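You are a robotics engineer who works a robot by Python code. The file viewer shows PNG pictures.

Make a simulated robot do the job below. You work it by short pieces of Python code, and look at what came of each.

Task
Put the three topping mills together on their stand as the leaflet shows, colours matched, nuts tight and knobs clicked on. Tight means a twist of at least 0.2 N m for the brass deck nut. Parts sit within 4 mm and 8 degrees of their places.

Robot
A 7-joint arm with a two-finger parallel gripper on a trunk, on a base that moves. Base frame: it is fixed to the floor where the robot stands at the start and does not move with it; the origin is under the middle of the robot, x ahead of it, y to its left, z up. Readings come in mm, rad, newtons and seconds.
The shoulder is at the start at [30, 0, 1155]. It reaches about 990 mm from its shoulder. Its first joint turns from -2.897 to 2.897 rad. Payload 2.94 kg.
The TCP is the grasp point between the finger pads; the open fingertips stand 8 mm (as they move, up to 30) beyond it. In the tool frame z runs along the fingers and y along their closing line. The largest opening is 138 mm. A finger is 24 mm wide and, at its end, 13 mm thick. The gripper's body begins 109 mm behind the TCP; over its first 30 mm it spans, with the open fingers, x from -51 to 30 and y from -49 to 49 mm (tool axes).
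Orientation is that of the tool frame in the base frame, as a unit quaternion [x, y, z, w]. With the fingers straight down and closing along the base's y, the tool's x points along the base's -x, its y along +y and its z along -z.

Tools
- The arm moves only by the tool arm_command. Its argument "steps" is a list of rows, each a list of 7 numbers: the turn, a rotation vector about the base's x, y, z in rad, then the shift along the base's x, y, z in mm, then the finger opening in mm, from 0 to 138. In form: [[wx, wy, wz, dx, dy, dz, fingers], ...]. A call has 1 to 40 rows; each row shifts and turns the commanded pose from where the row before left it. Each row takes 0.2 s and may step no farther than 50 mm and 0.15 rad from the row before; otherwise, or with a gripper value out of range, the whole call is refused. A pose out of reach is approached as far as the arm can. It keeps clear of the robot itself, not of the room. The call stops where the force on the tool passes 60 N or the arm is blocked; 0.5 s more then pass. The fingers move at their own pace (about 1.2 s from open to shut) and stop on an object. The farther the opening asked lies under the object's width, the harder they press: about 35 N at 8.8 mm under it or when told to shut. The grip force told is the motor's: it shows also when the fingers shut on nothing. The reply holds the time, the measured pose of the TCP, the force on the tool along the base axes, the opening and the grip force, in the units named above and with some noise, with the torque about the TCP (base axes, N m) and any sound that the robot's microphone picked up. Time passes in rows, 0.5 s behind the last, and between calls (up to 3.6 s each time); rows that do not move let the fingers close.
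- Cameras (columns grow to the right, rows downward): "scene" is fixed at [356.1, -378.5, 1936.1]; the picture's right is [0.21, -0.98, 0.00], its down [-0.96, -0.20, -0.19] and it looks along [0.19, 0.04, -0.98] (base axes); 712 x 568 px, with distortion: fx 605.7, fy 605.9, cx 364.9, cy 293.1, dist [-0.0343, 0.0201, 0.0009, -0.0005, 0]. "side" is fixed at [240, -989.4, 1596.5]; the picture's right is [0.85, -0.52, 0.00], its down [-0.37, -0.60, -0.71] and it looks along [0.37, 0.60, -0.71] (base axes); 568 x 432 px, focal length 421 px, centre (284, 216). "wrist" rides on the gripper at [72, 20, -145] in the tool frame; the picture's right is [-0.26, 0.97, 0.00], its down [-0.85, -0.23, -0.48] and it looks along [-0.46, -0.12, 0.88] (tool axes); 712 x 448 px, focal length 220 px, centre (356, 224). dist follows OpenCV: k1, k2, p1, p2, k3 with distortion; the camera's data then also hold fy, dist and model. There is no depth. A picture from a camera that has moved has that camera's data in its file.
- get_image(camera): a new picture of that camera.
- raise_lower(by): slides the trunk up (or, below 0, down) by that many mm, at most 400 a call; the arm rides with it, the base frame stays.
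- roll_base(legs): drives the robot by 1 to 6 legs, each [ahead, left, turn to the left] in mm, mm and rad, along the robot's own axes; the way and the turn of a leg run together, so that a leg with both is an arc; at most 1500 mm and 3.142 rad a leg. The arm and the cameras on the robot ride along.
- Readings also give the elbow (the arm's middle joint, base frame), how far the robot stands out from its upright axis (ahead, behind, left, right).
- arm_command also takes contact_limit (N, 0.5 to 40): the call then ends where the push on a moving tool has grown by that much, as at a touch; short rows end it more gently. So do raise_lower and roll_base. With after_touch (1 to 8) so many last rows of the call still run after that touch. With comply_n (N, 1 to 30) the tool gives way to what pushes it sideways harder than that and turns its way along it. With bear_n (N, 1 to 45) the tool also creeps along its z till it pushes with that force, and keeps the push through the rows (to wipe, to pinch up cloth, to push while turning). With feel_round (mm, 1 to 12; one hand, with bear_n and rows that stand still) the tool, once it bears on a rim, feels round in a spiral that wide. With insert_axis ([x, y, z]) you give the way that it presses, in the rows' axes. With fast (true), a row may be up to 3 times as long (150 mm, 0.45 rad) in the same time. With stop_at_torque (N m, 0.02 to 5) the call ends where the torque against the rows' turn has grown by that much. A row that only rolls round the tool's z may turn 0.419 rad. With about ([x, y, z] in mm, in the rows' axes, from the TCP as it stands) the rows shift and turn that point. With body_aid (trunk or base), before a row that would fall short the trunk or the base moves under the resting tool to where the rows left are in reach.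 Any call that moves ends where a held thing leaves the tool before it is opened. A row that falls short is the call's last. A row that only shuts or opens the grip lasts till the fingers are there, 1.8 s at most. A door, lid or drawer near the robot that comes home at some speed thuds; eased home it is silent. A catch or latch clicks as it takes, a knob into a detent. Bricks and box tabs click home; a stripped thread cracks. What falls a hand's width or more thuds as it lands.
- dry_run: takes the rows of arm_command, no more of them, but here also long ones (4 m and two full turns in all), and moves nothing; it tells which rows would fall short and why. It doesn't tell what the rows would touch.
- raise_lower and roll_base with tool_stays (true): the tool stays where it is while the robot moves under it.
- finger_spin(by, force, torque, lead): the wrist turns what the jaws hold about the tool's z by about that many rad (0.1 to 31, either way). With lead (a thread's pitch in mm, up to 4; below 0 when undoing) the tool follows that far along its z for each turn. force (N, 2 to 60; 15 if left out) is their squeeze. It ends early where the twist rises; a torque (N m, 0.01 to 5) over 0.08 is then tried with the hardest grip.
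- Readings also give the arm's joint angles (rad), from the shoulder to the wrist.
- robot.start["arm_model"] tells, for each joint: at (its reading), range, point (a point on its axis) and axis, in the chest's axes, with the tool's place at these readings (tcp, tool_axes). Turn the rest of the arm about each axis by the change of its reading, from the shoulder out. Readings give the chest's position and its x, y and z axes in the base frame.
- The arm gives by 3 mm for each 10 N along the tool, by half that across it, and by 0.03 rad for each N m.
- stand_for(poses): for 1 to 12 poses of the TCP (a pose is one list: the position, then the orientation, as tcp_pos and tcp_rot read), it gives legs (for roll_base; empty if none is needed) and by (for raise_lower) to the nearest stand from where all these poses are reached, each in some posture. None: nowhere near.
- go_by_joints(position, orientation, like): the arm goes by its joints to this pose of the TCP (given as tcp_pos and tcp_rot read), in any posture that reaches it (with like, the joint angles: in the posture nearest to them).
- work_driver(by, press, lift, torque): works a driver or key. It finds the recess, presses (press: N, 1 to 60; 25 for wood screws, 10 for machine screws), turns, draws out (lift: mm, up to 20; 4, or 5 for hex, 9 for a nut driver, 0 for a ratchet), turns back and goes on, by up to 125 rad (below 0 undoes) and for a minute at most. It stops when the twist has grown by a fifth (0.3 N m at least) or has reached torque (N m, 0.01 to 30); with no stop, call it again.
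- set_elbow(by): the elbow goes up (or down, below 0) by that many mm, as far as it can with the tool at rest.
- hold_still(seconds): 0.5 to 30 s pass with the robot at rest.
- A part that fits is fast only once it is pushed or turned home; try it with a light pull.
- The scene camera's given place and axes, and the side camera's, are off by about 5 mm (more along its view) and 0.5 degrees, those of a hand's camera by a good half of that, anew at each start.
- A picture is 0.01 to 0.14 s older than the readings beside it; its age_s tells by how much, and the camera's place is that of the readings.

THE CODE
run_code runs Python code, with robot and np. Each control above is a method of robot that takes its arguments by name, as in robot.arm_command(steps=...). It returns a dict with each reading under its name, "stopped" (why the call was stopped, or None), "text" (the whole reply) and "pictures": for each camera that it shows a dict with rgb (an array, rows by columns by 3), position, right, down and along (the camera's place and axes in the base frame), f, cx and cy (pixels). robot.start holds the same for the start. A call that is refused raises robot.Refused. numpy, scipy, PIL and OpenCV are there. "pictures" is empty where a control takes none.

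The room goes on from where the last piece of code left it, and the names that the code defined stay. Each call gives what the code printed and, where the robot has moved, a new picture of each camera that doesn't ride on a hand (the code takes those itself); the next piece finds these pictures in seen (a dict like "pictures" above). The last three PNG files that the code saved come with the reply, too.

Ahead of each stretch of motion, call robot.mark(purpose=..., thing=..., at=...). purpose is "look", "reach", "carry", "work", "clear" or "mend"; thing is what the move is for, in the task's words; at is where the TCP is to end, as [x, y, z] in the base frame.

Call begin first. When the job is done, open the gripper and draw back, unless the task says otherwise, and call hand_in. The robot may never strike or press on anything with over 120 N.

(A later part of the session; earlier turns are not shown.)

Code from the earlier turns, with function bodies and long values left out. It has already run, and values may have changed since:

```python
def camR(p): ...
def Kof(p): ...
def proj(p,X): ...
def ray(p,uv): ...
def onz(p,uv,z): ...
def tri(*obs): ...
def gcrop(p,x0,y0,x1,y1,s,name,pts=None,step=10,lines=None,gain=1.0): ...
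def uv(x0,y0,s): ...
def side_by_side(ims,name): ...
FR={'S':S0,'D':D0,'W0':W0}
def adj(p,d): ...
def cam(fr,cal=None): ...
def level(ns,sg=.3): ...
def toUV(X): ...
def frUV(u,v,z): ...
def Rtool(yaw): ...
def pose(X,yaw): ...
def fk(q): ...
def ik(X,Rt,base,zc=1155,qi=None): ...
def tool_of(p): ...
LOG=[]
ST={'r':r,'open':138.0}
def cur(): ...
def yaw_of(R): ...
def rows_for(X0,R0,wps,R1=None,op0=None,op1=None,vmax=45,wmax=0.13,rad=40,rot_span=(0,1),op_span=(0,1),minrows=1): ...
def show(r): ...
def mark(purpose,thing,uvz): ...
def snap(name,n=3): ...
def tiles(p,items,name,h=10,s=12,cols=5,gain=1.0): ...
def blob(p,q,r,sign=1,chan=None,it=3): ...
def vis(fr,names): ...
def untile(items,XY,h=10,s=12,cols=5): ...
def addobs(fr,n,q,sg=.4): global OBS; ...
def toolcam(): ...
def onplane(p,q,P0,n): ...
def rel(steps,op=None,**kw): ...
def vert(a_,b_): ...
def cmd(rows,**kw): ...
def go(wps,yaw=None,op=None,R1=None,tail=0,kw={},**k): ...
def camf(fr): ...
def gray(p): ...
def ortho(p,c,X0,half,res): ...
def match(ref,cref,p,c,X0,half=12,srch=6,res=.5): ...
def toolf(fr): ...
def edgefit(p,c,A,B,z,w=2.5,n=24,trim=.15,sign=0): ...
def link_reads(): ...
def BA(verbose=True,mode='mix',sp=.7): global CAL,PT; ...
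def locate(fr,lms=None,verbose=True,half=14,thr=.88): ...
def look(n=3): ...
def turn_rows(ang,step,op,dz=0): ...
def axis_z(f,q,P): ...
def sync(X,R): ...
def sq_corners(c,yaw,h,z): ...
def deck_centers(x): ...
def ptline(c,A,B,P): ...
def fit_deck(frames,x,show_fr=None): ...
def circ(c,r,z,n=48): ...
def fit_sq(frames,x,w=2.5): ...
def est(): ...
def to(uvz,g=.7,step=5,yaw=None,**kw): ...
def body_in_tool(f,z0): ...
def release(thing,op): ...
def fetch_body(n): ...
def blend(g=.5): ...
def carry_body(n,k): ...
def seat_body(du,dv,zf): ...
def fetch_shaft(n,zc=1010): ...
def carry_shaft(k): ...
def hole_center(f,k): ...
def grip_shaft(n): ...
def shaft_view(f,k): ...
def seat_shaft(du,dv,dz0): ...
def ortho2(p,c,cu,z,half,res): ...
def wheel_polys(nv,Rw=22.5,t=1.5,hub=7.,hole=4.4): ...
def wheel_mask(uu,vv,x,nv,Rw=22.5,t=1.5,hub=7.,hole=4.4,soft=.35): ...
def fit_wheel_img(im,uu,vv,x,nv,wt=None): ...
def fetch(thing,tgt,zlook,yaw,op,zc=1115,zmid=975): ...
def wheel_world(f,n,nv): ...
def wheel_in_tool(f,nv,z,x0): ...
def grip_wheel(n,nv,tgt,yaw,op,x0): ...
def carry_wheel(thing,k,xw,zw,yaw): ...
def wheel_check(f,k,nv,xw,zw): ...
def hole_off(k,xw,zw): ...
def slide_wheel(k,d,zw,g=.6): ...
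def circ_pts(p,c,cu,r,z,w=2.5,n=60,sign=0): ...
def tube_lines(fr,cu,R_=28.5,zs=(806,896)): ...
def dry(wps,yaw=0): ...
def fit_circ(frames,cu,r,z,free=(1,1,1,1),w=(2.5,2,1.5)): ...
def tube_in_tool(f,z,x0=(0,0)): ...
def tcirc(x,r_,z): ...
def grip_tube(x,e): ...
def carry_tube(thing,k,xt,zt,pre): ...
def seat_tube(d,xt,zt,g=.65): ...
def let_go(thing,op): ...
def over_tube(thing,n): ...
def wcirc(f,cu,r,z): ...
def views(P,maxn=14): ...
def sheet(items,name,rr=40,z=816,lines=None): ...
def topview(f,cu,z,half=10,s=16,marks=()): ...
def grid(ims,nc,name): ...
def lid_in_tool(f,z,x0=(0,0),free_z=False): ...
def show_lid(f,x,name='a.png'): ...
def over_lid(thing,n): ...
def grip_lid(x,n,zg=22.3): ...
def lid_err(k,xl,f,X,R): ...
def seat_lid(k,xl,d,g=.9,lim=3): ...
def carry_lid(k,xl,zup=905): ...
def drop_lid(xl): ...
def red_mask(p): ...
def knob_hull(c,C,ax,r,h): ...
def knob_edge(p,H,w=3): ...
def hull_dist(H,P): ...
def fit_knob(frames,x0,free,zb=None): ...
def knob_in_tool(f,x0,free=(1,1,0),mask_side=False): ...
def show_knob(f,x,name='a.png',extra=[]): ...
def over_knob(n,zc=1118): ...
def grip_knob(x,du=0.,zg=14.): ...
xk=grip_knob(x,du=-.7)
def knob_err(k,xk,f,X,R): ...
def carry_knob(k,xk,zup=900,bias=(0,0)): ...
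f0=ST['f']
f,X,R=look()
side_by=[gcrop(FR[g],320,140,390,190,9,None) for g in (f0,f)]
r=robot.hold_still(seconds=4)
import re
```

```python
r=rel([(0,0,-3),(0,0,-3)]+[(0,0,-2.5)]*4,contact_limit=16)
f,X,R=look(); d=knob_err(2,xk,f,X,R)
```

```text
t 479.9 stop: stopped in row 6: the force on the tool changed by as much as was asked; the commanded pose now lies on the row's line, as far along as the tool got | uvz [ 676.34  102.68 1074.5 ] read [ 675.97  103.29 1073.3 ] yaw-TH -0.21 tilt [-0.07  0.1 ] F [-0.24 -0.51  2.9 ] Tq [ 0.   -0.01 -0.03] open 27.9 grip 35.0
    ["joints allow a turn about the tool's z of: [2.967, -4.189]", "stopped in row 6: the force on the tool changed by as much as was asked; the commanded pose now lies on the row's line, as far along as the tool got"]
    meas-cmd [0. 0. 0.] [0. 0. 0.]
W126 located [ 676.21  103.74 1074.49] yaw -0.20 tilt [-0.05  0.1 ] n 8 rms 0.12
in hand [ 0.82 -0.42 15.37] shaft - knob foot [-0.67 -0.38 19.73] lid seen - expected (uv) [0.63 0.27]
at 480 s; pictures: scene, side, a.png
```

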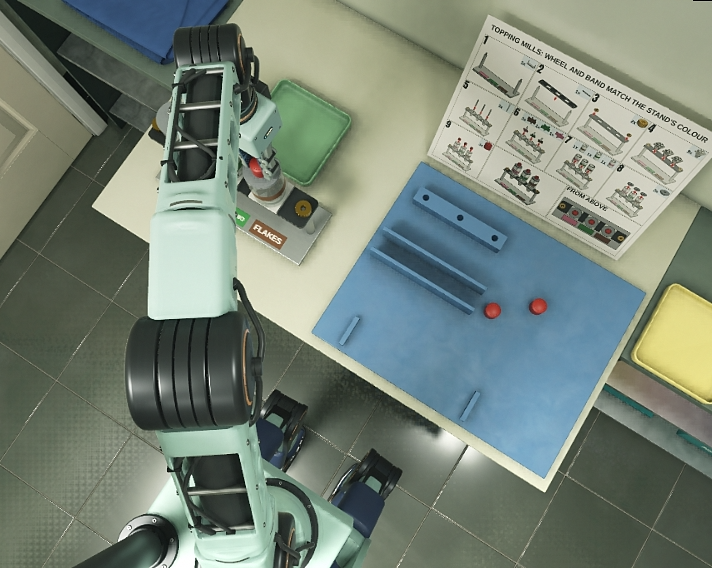

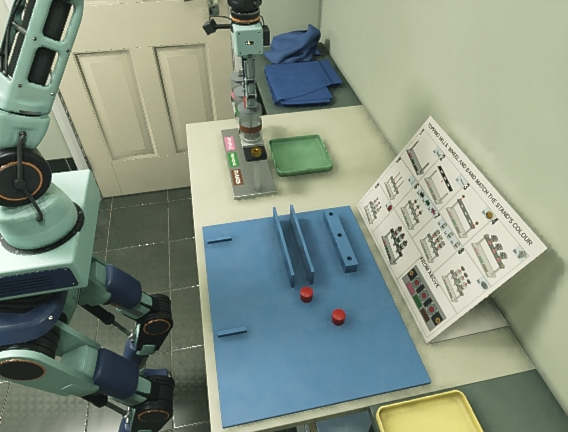

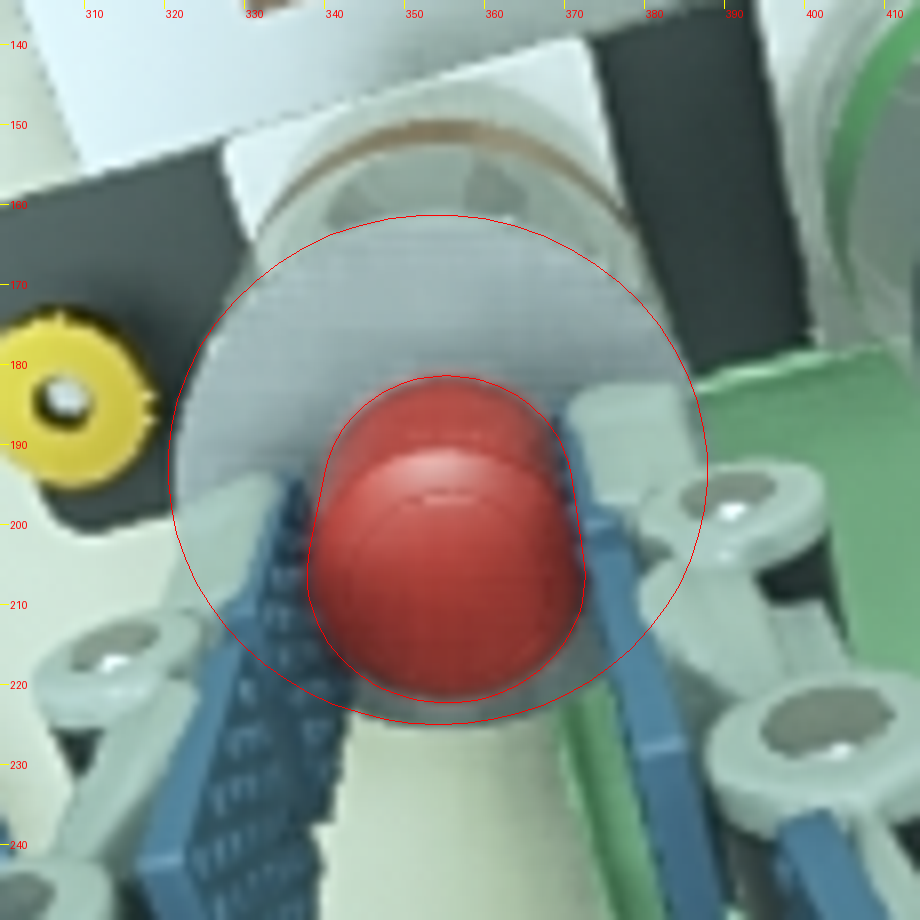

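```python
fK2=let_go('red knob',42)
X,R=ST['LX'],ST['LR']; x=knob_in_tool(fK2,xk); print(toUV(X+R@x)); show_knob(fK2,x)
x=over_knob('knob2')
```

```text
t 480.5 stop: None | uvz [ 675.35  103.66 1073.54] read [ 677.31  104.3  1073.2 ] yaw-TH -0.16 tilt [-0.09  0.16] F [-0.25 -0.2  -0.4 ] Tq [-0.    0.01 -0.02] open 41.6 grip 0.0
    ['mean force: [-0.01, -0.06, 1.52]', "joints allow a turn about the tool's z of: [2.967, -4.189]"]
    meas-cmd [-0.86 -0.08 -0.95] [-0.04  0.05  0.04]
W127 located [ 676.33  103.83 1073.54] yaw -0.16 tilt [-0.09  0.16] n 8 rms 0.15
[ 676.03  102.48 1058.18]
t 484.2 stop: None | uvz [ 725.47 -336.74  871.95] read [ 725.98 -334.82  871.7 ] yaw-TH 0.38 tilt [-0.2  -0.07] F [ 0.17 -0.47 -0.5 ] Tq [-0.01  0.01  0.04] open 41.6 grip 0.0
    ["joints allow a turn about the tool's z of: [4.014, -3.491]"]
    meas-cmd [ 0.92 -1.04 -0.05] [-0.2  -0.06  0.38]
locate failed []
[ 1.25  0.14 42.31] [ 1.7   0.46 42.31] [ 1.06  0.29 44.16]
at 484 s; pictures: scene, side, a.png, b.png
```

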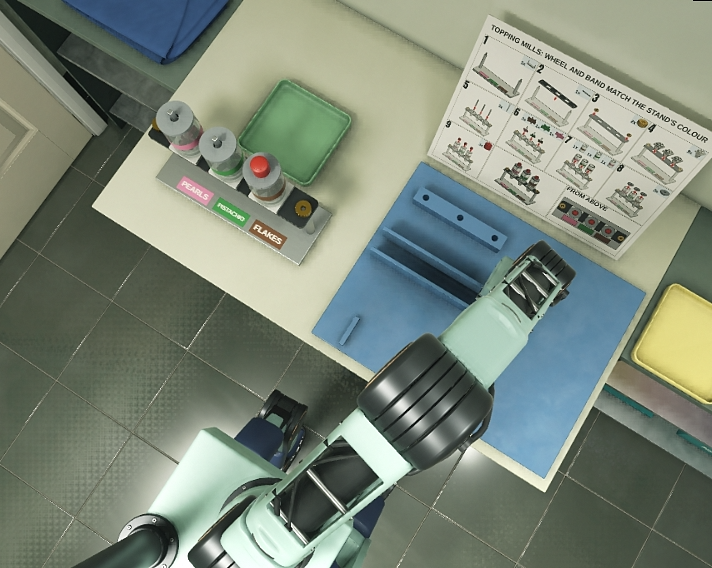

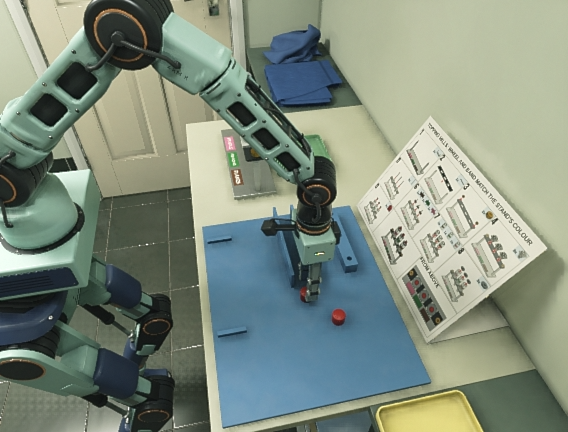

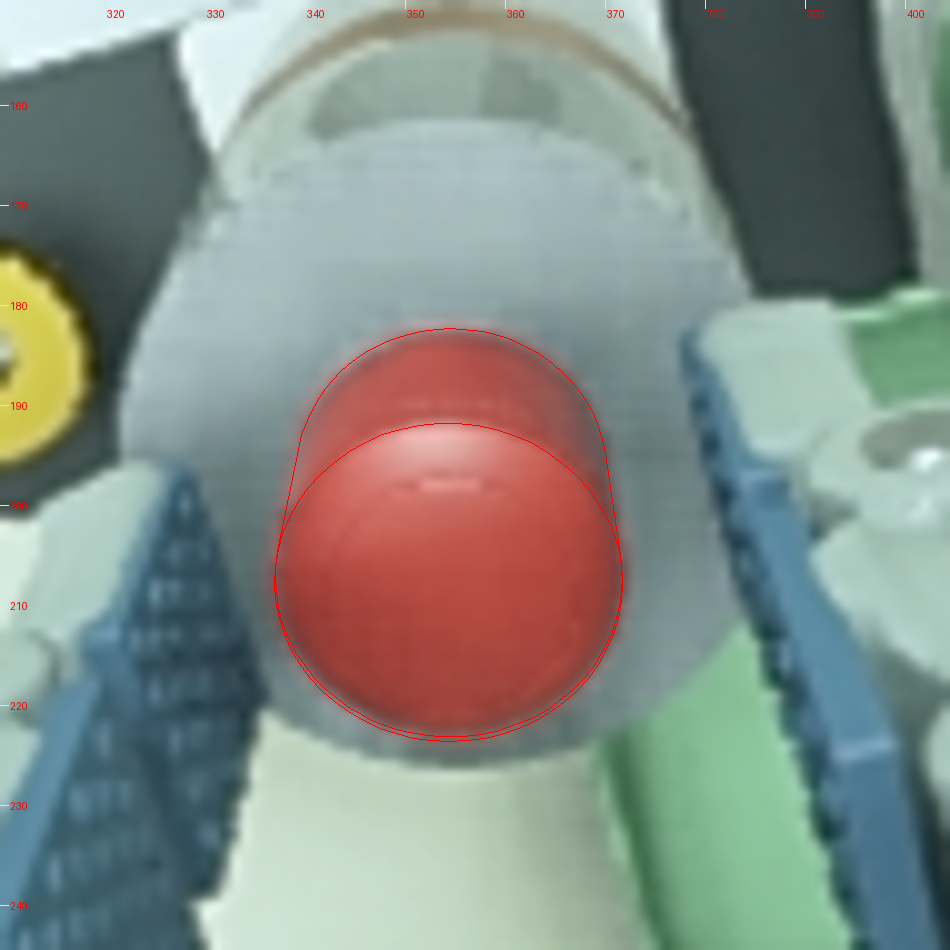

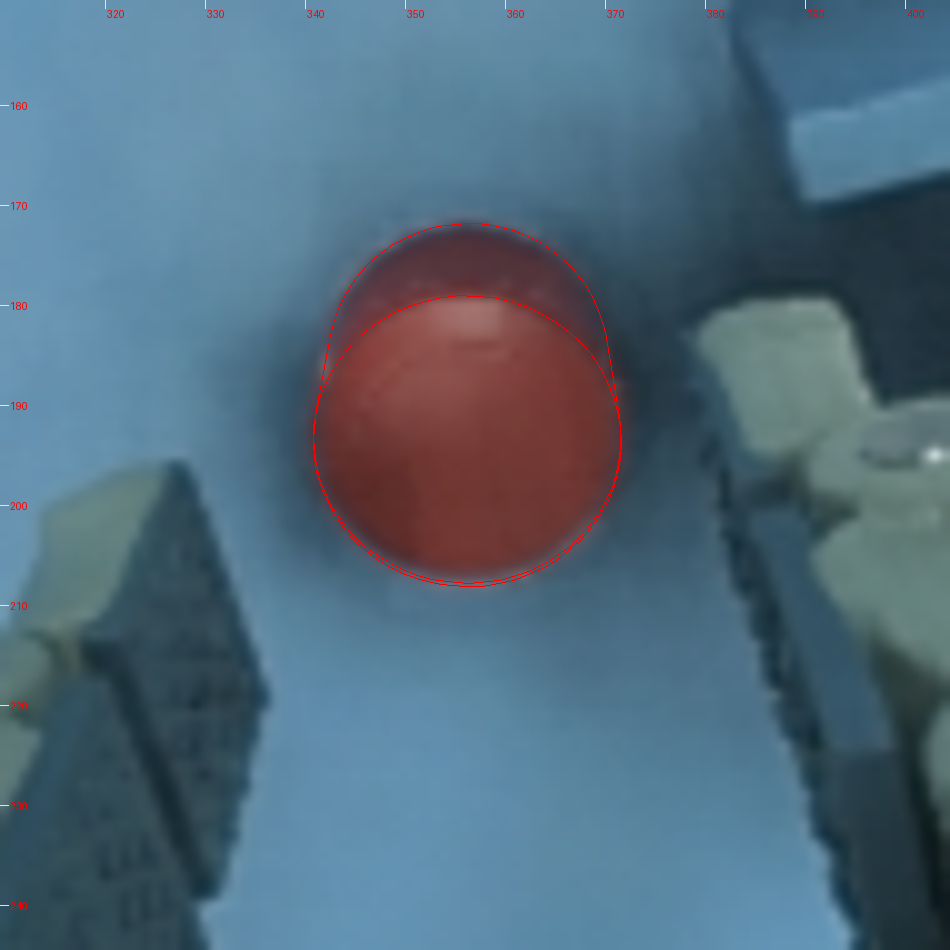

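```python
xk=grip_knob(x)
```

```text
t 485.7 stop: None | uvz [ 721.69 -335.42  843.73] read [ 723.7  -335.86  841.9 ] yaw-TH 0.40 tilt [-0.18 -0.13] F [0.95 0.02 0.7 ] Tq [ 0.03 -0.04 -0.01] open 41.6 grip 0.0
    ["joints allow a turn about the tool's z of: [4.014, -3.491]"]
    meas-cmd [-1.78  0.08  0.03] [-0.18 -0.13  0.4 ]
t 486.5 stop: None | uvz [ 721.64 -335.46  843.85] read [ 723.7  -335.86  842.  ] yaw-TH 0.40 tilt [-0.18 -0.15] F [0.  0.  0.2] Tq [ 0.01  0.03 -0.02] open 28.3 grip 34.8
    ['mean force: [0.18, -0.05, 0.07]', "joints allow a turn about the tool's z of: [4.014, -3.491]"]
    meas-cmd [-1.83  0.04  0.16] [-0.18 -0.15  0.4 ]
locate failed []
in hand [-2.39 -0.13 13.33] [-3.03 -0.33 14.89]
at 487 s; pictures: scene, side, a.png
```

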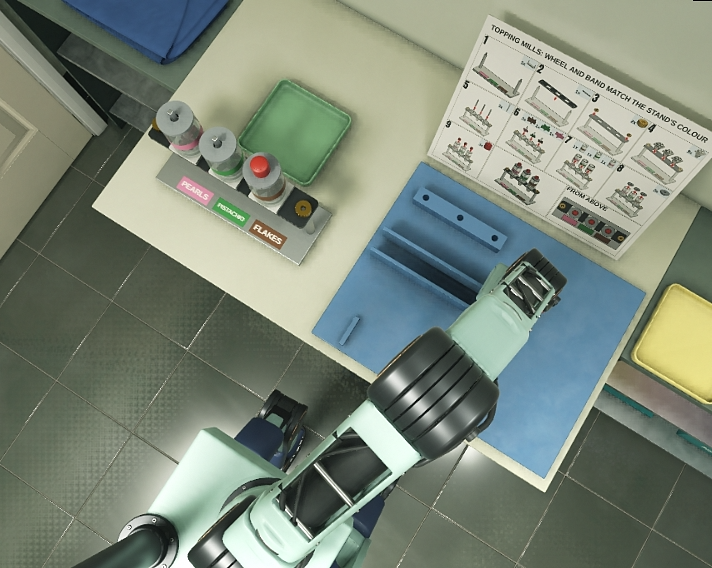

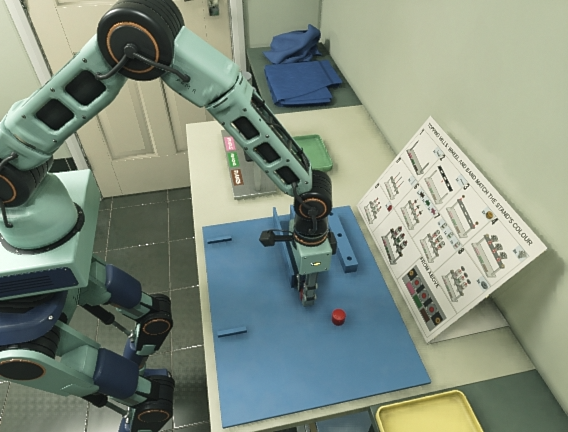

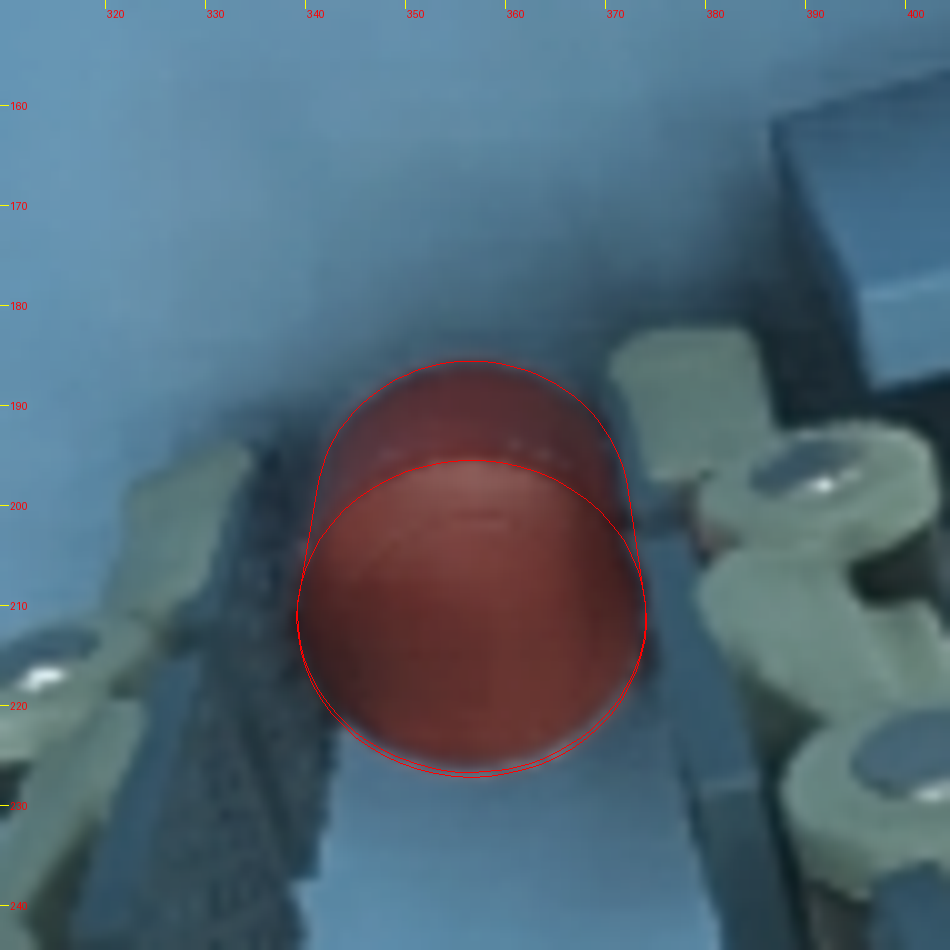

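```python
d=carry_knob(1,xk,zup=915)
```

```text
t 490.5 stop: None | uvz [ 673.09  184.5  1099.29] read [ 673.37  186.04 1098.9 ] yaw-TH 0.32 tilt [-0.07 -0.05] F [-0.01  0.32 -0.6 ] Tq [-0.    0.01  0.02] open 28.3 grip 35.0
    ["joints allow a turn about the tool's z of: [2.443, -4.189]"]
    meas-cmd [ 0.53 -2.53  0.09] [-0.07 -0.05  0.22]
W130 located [ 673.58  185.86 1099.35] yaw 0.31 tilt [-0.05 -0.06] n 9 rms 0.08
in hand [-2.1  -0.39 13.33] shaft - knob foot [-0.77  1.45 -7.16] lid seen - expected (uv) [-0.78  0.82]
at 490 s; pictures: scene, side, a.png
```

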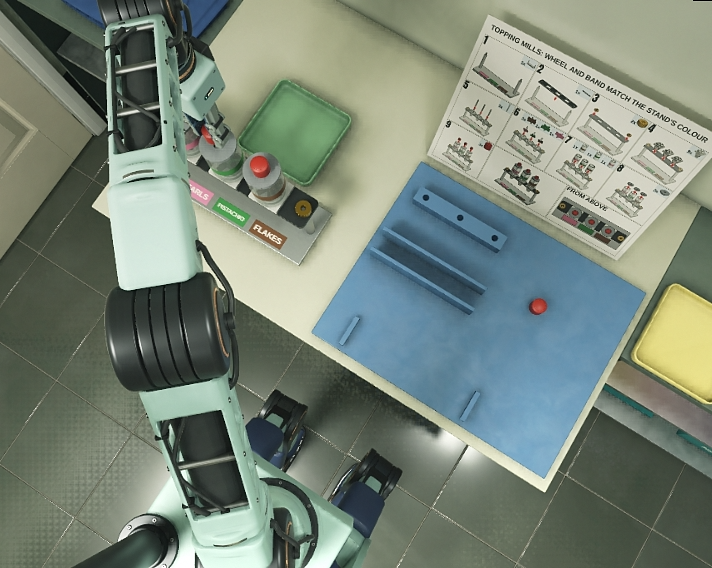

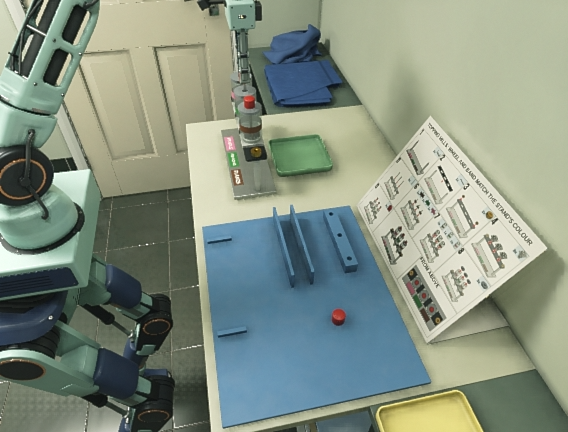

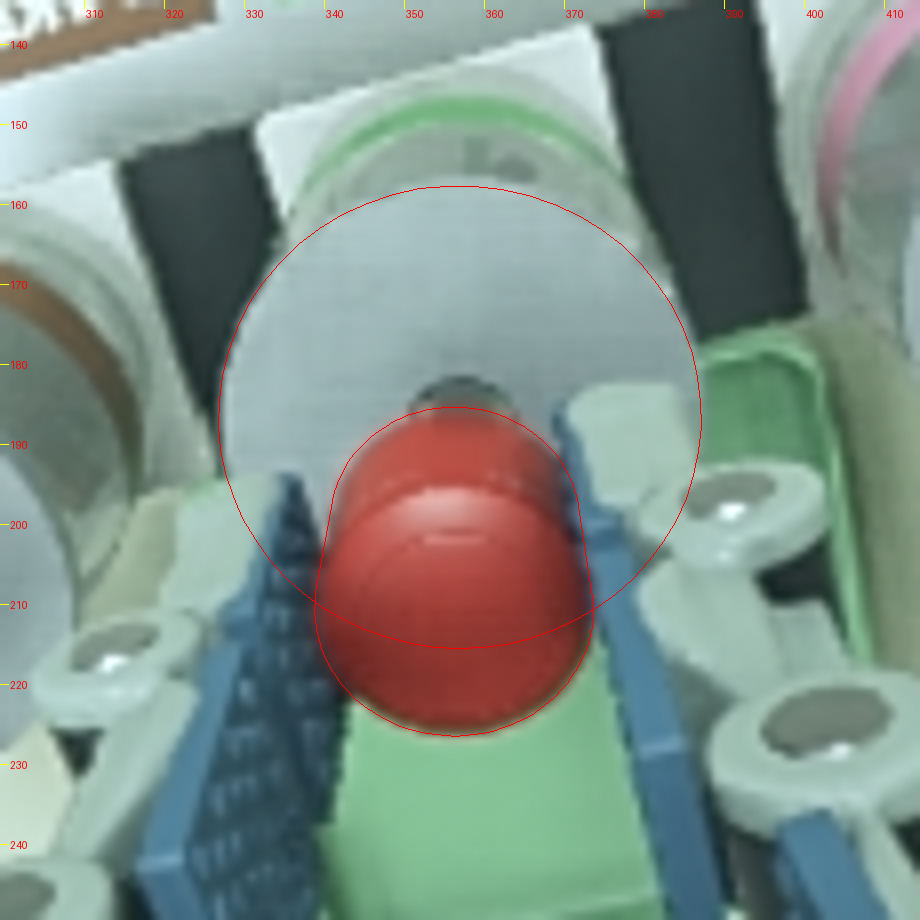

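```python
rel([(-.3,.7,-2),(0,0,-2.5)],contact_limit=3)
f,X,R=look(); d=knob_err(1,xk,f,X,R)
```

```text
t 491.2 stop: None | uvz [ 672.18  186.21 1095.58] read [ 673.03  185.81 1094.3 ] yaw-TH 0.35 tilt [ 0.03 -0.23] F [ 0.38 -0.18  0.5 ] Tq [ 0.02 -0.   -0.01] open 28.3 grip 35.2
    ["joints allow a turn about the tool's z of: [2.443, -4.189]"]
    meas-cmd [-0.07 -1.52  0.88] [ 0.03 -0.23  0.25]
W131 located [ 672.21  186.65 1095.05] yaw 0.33 tilt [ 0.05 -0.2 ] n 9 rms 0.08
in hand [-2.1  -0.36 13.33] shaft - knob foot [ 0.5   0.56 -2.86] lid seen - expected (uv) [-1.22  0.86]
at 491 s; pictures: scene, side, a.png
```

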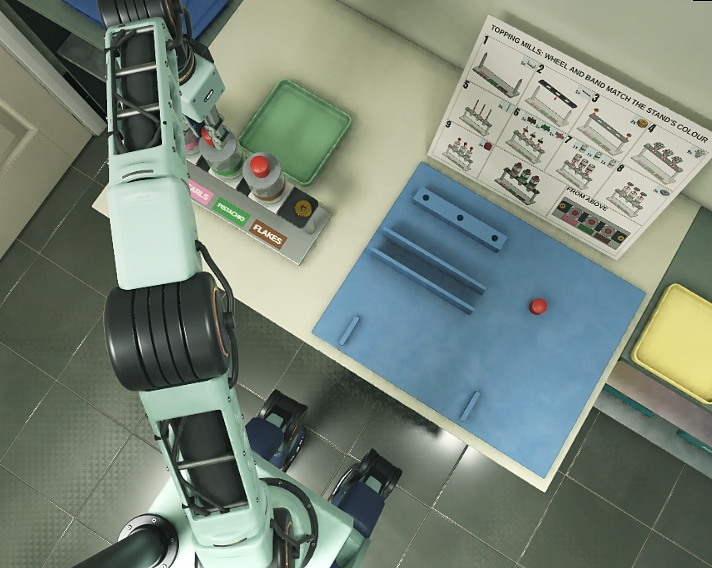

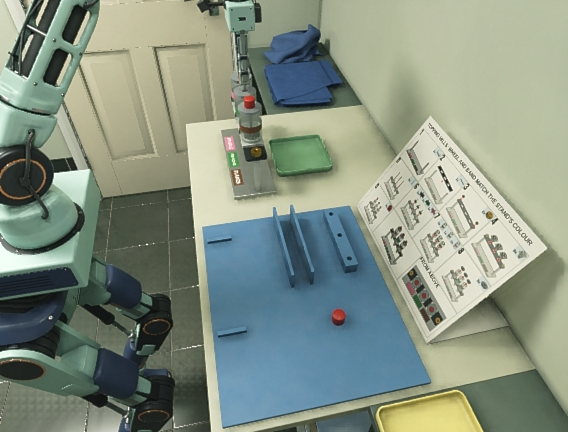

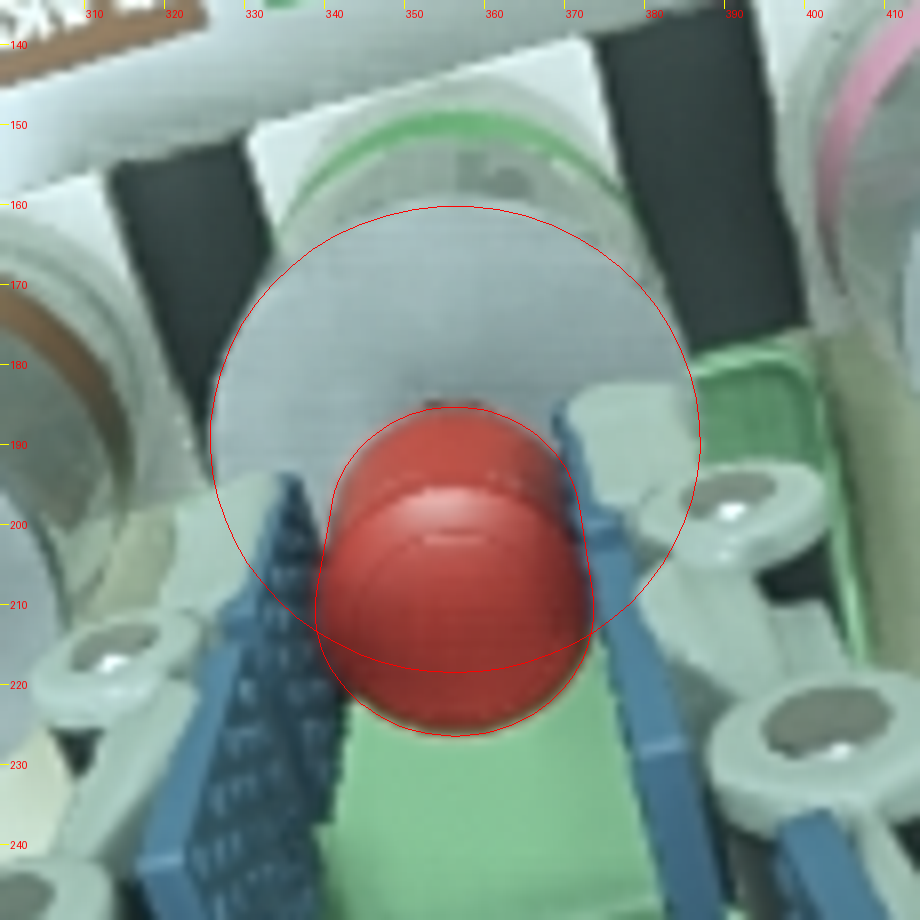

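```python
mark('work','red knob',(672.8,187.3,1072.5))
r=rel([(.3,.3,-1.5),(0,0,-2),(0,0,-2.5)]+[(0,0,-3.6)]*4,contact_limit=4)
f,X,R=look(); d=knob_err(1,xk,f,X,R)
```

```text
t 493.1 stop: None | uvz [ 671.05  186.86 1073.71] read [ 673.46  186.39 1074.5 ] yaw-TH 0.36 tilt [ 0.07 -0.11] F [ 0.72 -0.8  -0.6 ] Tq [0.02 0.01 0.  ] open 28.3 grip 35.2
    ["joints allow a turn about the tool's z of: [2.443, -4.189]"]
    meas-cmd [-1.51 -1.18 -0.58] [ 0.07 -0.11  0.26]
W132 located [ 672.23  187.31 1075.04] yaw 0.34 tilt [ 0.08 -0.1 ] n 9 rms 0.07
in hand [-2.25 -0.35 13.33] shaft - knob foot [ 0.4  -0.13 17.15] lid seen - expected (uv) [-0.1  -0.18]
at 493 s; pictures: scene, side, a.png
```

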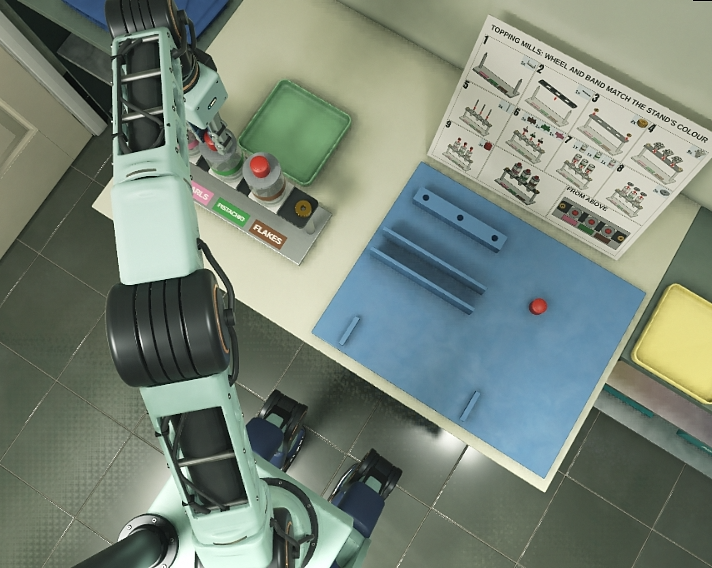

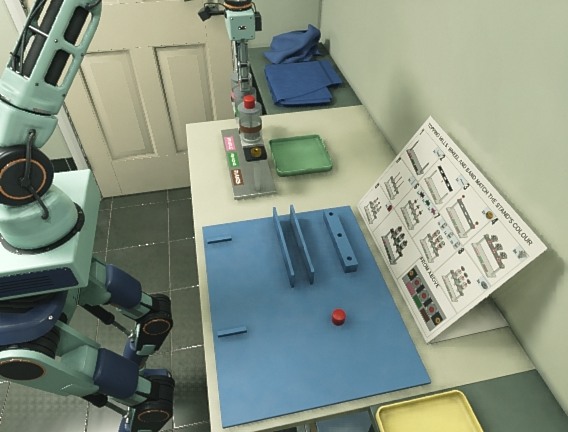

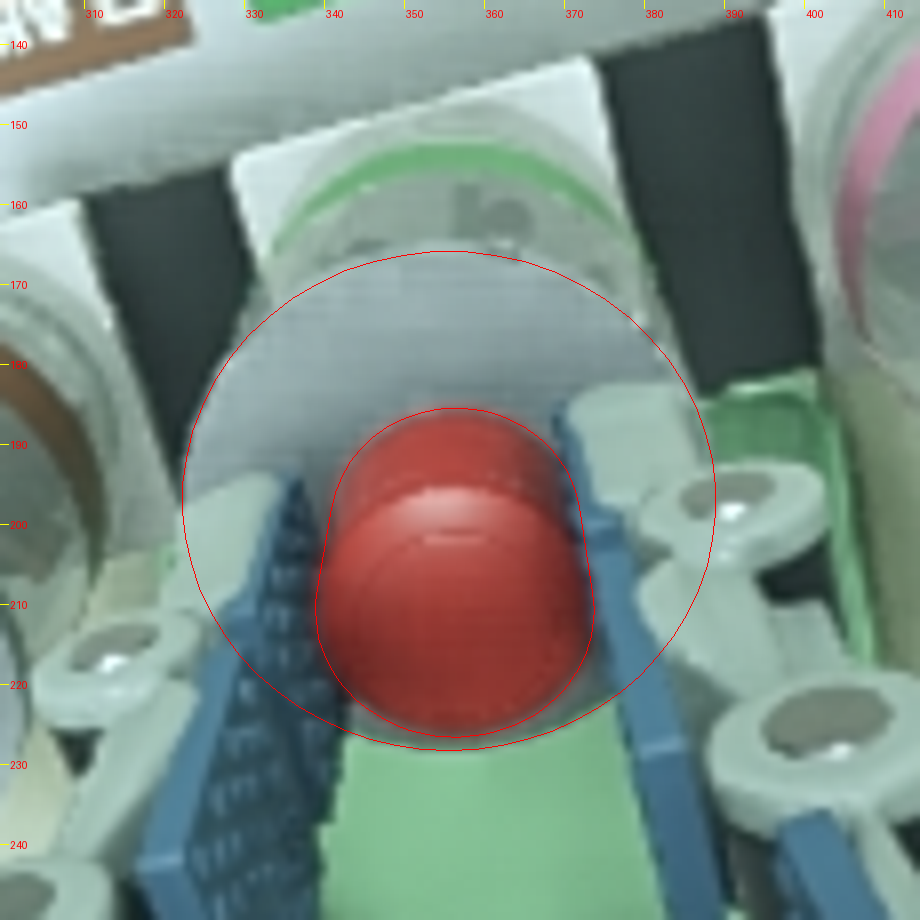

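```python
r=rel([(0,0,-2)]*8,contact_limit=16)
f,X,R=look(); d=knob_err(1,xk,f,X,R)
```

```text
t 495.0 stop: stopped in row 7: the force on the tool changed by as much as was asked; the commanded pose now lies on the row's line, as far along as the tool got | uvz [ 671.27  185.86 1073.45] read [ 672.67  186.21 1072.6 ] yaw-TH 0.34 tilt [ 0.18 -0.4 ] F [-1.53 -0.77  2.9 ] Tq [-0.03  0.05  0.01] open 28.3 grip 34.5
    ["joints allow a turn about the tool's z of: [2.443, -4.189]", 'heard: snap', "stopped in row 7: the force on the tool changed by as much as was asked; the commanded pose now lies on the row's line, as far along as the tool got"]
    meas-cmd [0. 0. 0.] [0. 0. 0.]
W133 located [ 672.43  186.87 1072.68] yaw 0.34 tilt [ 0.19 -0.41] n 9 rms 0.05
in hand [-2.28 -0.33 13.33] shaft - knob foot [-0.03  0.23 19.5 ] lid seen - expected (uv) [-0.33  0.28]
at 495 s; pictures: scene, side, a.png
```

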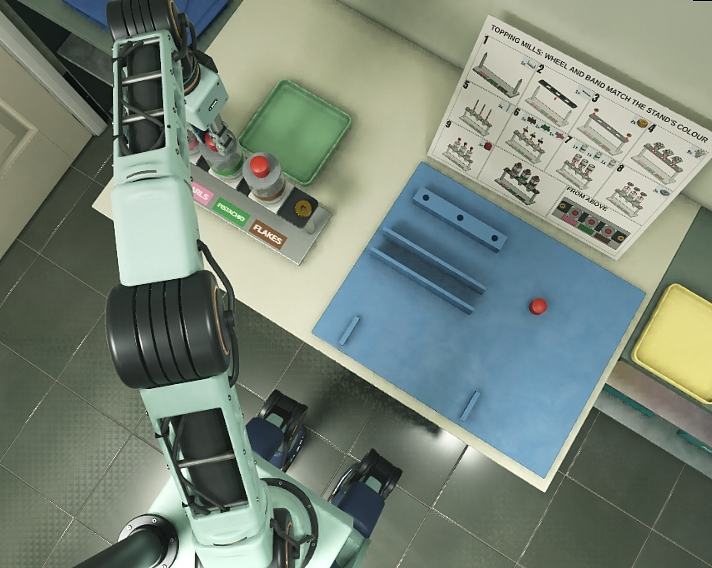

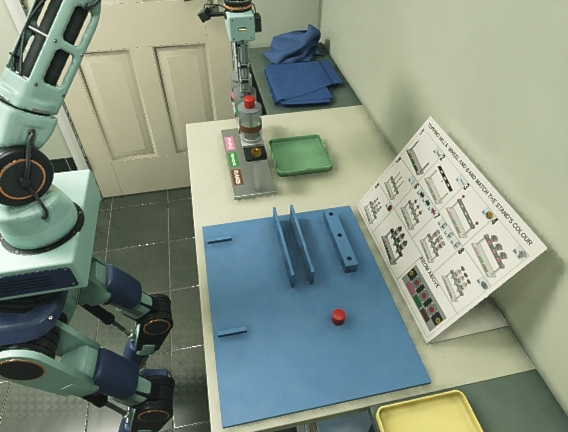

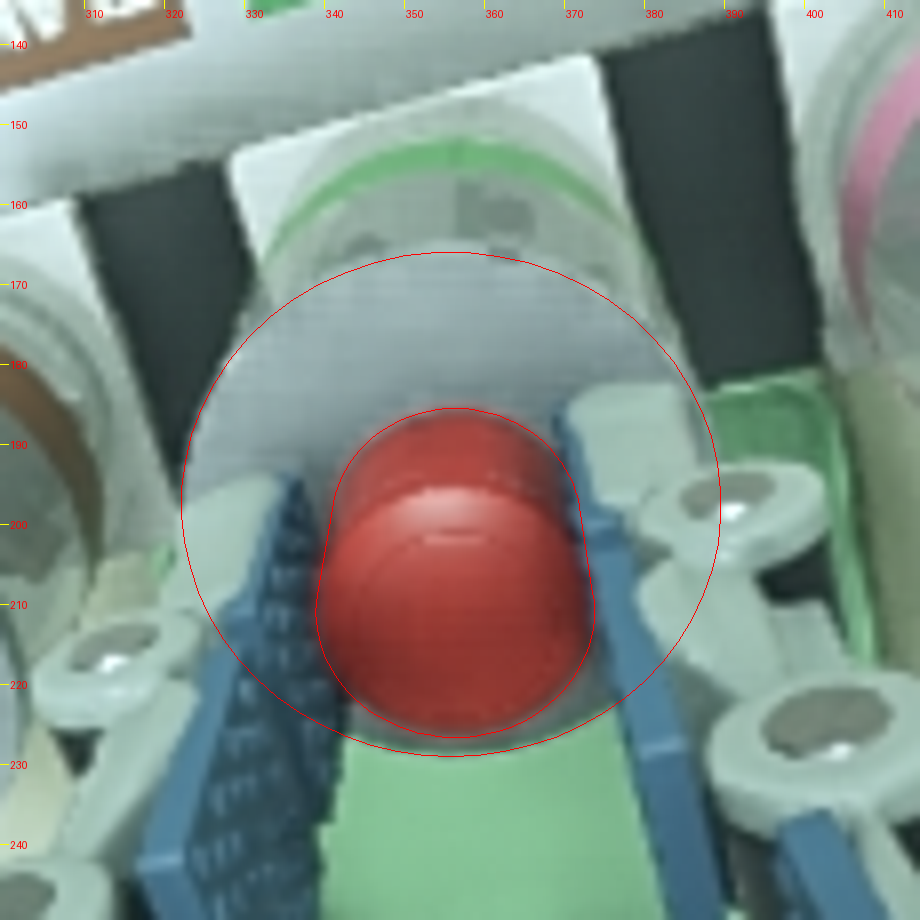

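```python
fK1=let_go('red knob',42)
X,R=ST['LX'],ST['LR']; x=knob_in_tool(fK1,xk); print(toUV(X+R@x)); show_knob(fK1,x)
x=over_knob('knob3')
```

```text
t 495.5 stop: None | uvz [ 671.33  185.73 1072.34] read [ 672.37  185.57 1071.6 ] yaw-TH 0.29 tilt [ 0.16 -0.47] F [0.15 0.16 0.6 ] Tq [0.02 0.01 0.02] open 41.7 grip 0.1
    ['mean force: [0.58, 0.11, 0.91]', "joints allow a turn about the tool's z of: [2.443, -4.189]"]
    meas-cmd [-1.1  -1.14 -0.34] [-0.03 -0.06 -0.04]
W134 located [ 672.01  186.69 1071.81] yaw 0.31 tilt [ 0.19 -0.47] n 9 rms 0.05
[ 675.13  187.1  1058.5 ]
t 500.0 stop: None | uvz [ 776.82 -402.37  872.  ] read [ 778.41 -403.06  870.5 ] yaw-TH -0.10 tilt [0.12 0.12] F [0.  0.  0.3] Tq [-0.01 -0.04  0.  ] open 41.5 grip 0.1
    ["joints allow a turn about the tool's z of: [3.84, -3.142]"]
    meas-cmd [0.02 2.13 0.  ] [ 0.12  0.12 -0.1 ]
locate failed []
[ 0.81 -1.84 41.68] [ 0.71 -1.8  41.68] [ 0.07 -1.97 43.65]
at 500 s; pictures: scene, side, a.png, b.png
```

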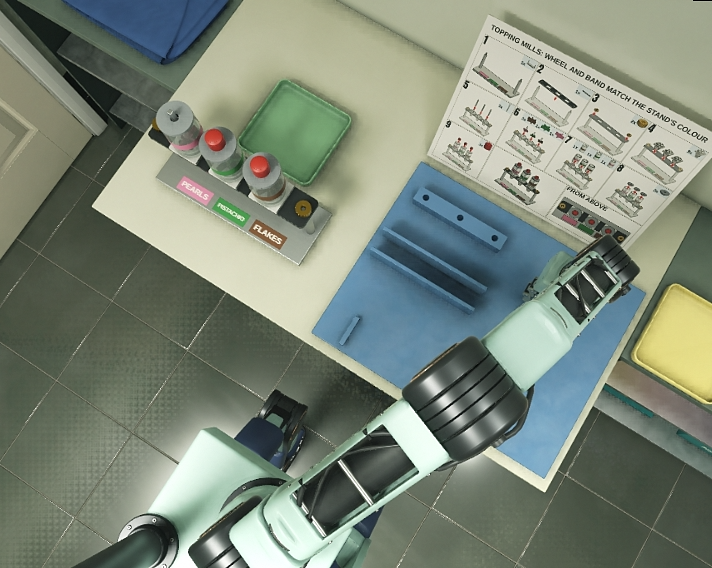

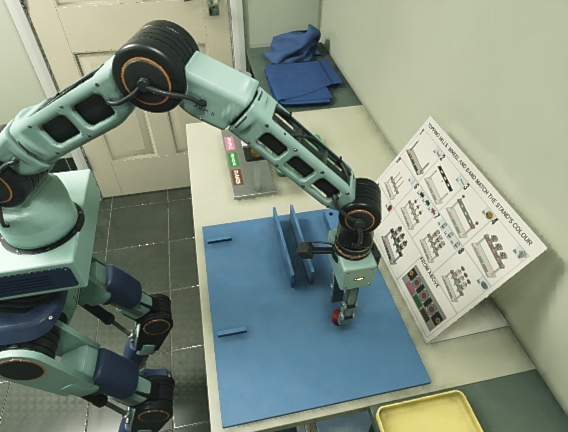

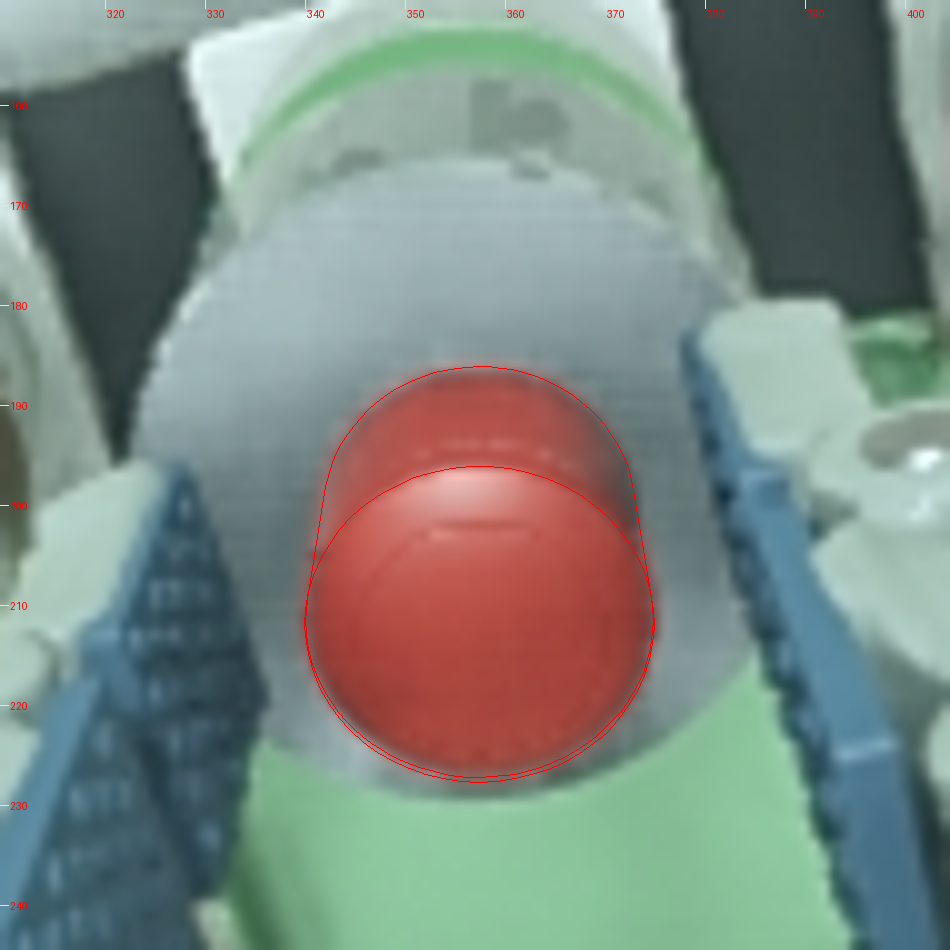

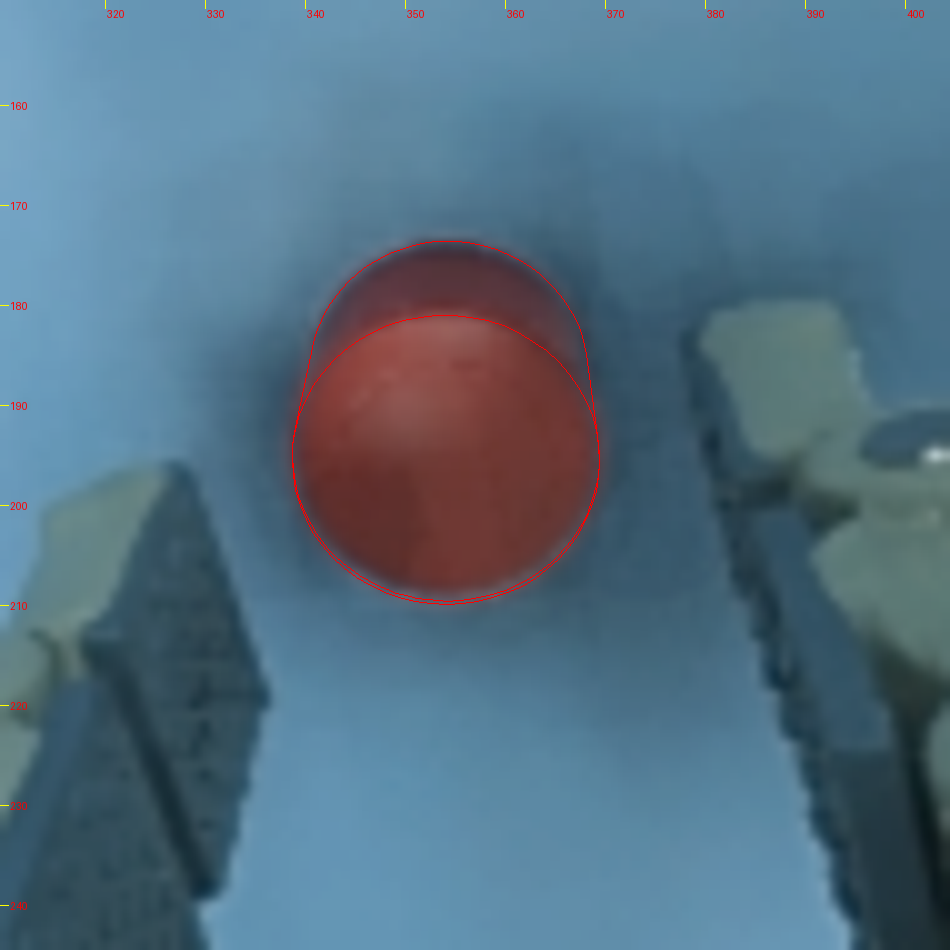

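```python
xk=grip_knob(x)
u0,v0,_=toUV(ST['cmd'])
print(dry([(u0,v0,915),(685,10,1115),(675,272,1119),(675,272,1060)]))
```

```text
t 501.6 stop: None | uvz [ 776.25 -404.19  843.34] read [ 778.81 -403.55  842.3 ] yaw-TH -0.19 tilt [0.14 0.17] F [0.5  0.39 0.  ] Tq [0.02 0.04 0.03] open 41.5 grip 0.1
    ["joints allow a turn about the tool's z of: [4.014, -3.142]"]
    meas-cmd [-0.03  1.42 -0.98] [ 0.14  0.17 -0.19]
t 502.4 stop: None | uvz [ 777.41 -405.02  843.35] read [ 778.71 -403.59  842.1 ] yaw-TH -0.16 tilt [-0.02  0.37] F [ 0.23 -0.34  0.1 ] Tq [-0.02  0.03  0.03] open 27.8 grip 34.7
    ['mean force: [-0.28, -0.06, -0.32]', "joints allow a turn about the tool's z of: [4.014, -3.142]"]
    meas-cmd [ 1.13  0.59 -0.97] [-0.02  0.37 -0.16]
locate failed []
in hand [ 0.33 -0.36 13.16] [-0.03 -0.46 14.1 ]
every row is in reach
at 502 s; pictures: scene, side, a.png
```

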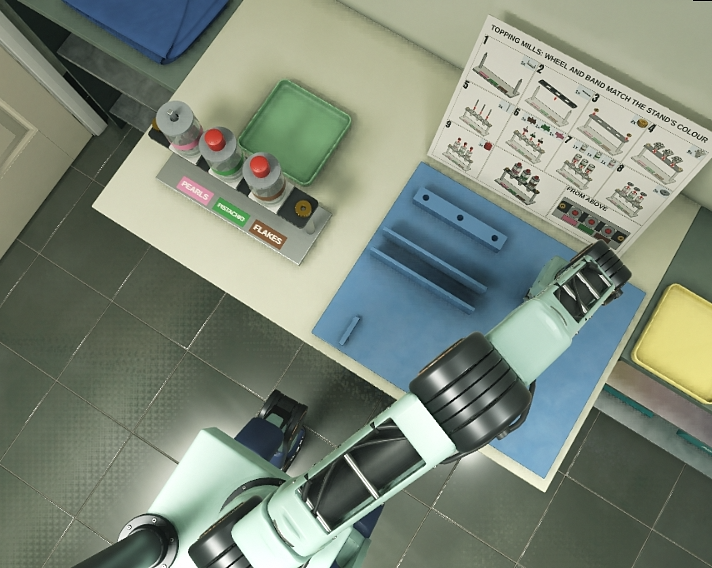

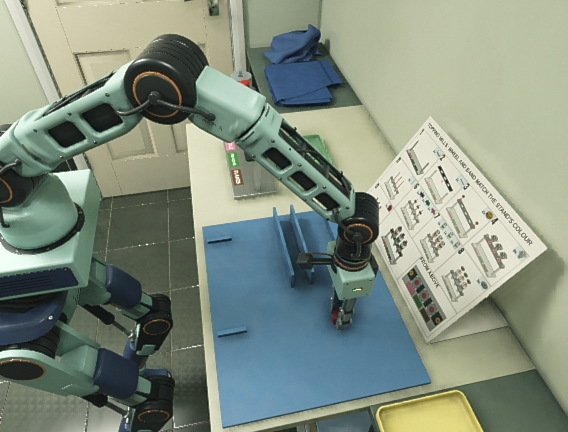

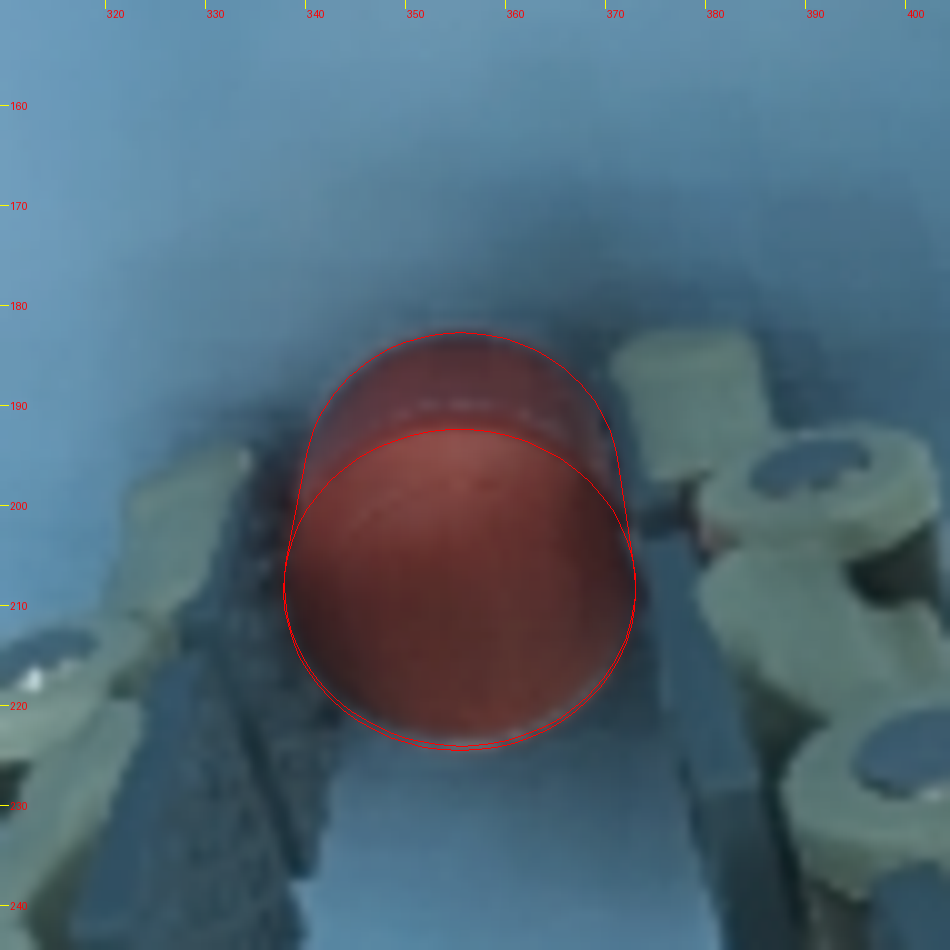

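```python
d=carry_knob(0,xk,zup=900)
```

```text
t 507.0 stop: None | uvz [ 673.43  270.68 1098.87] read [ 674.25  271.22 1097.3 ] yaw-TH -0.11 tilt [-0.04  0.44] F [-0.88 -0.21 -0.1 ] Tq [-0.01 -0.   -0.02] open 27.8 grip 34.2
    ["joints allow a turn about the tool's z of: [2.269, -4.014]"]
    meas-cmd [-1.45 -1.88 -0.15] [-0.04  0.44 -0.21]
W137 located [ 674.54  271.28 1098.43] yaw -0.18 tilt [-0.03  0.42] n 8 rms 0.07
in hand [ 0.57 -0.45 13.16] shaft - knob foot [ 0.85  1.39 -6.41] lid seen - expected (uv) [-0.8   0.14]
at 507 s; pictures: scene, side, a.png
```

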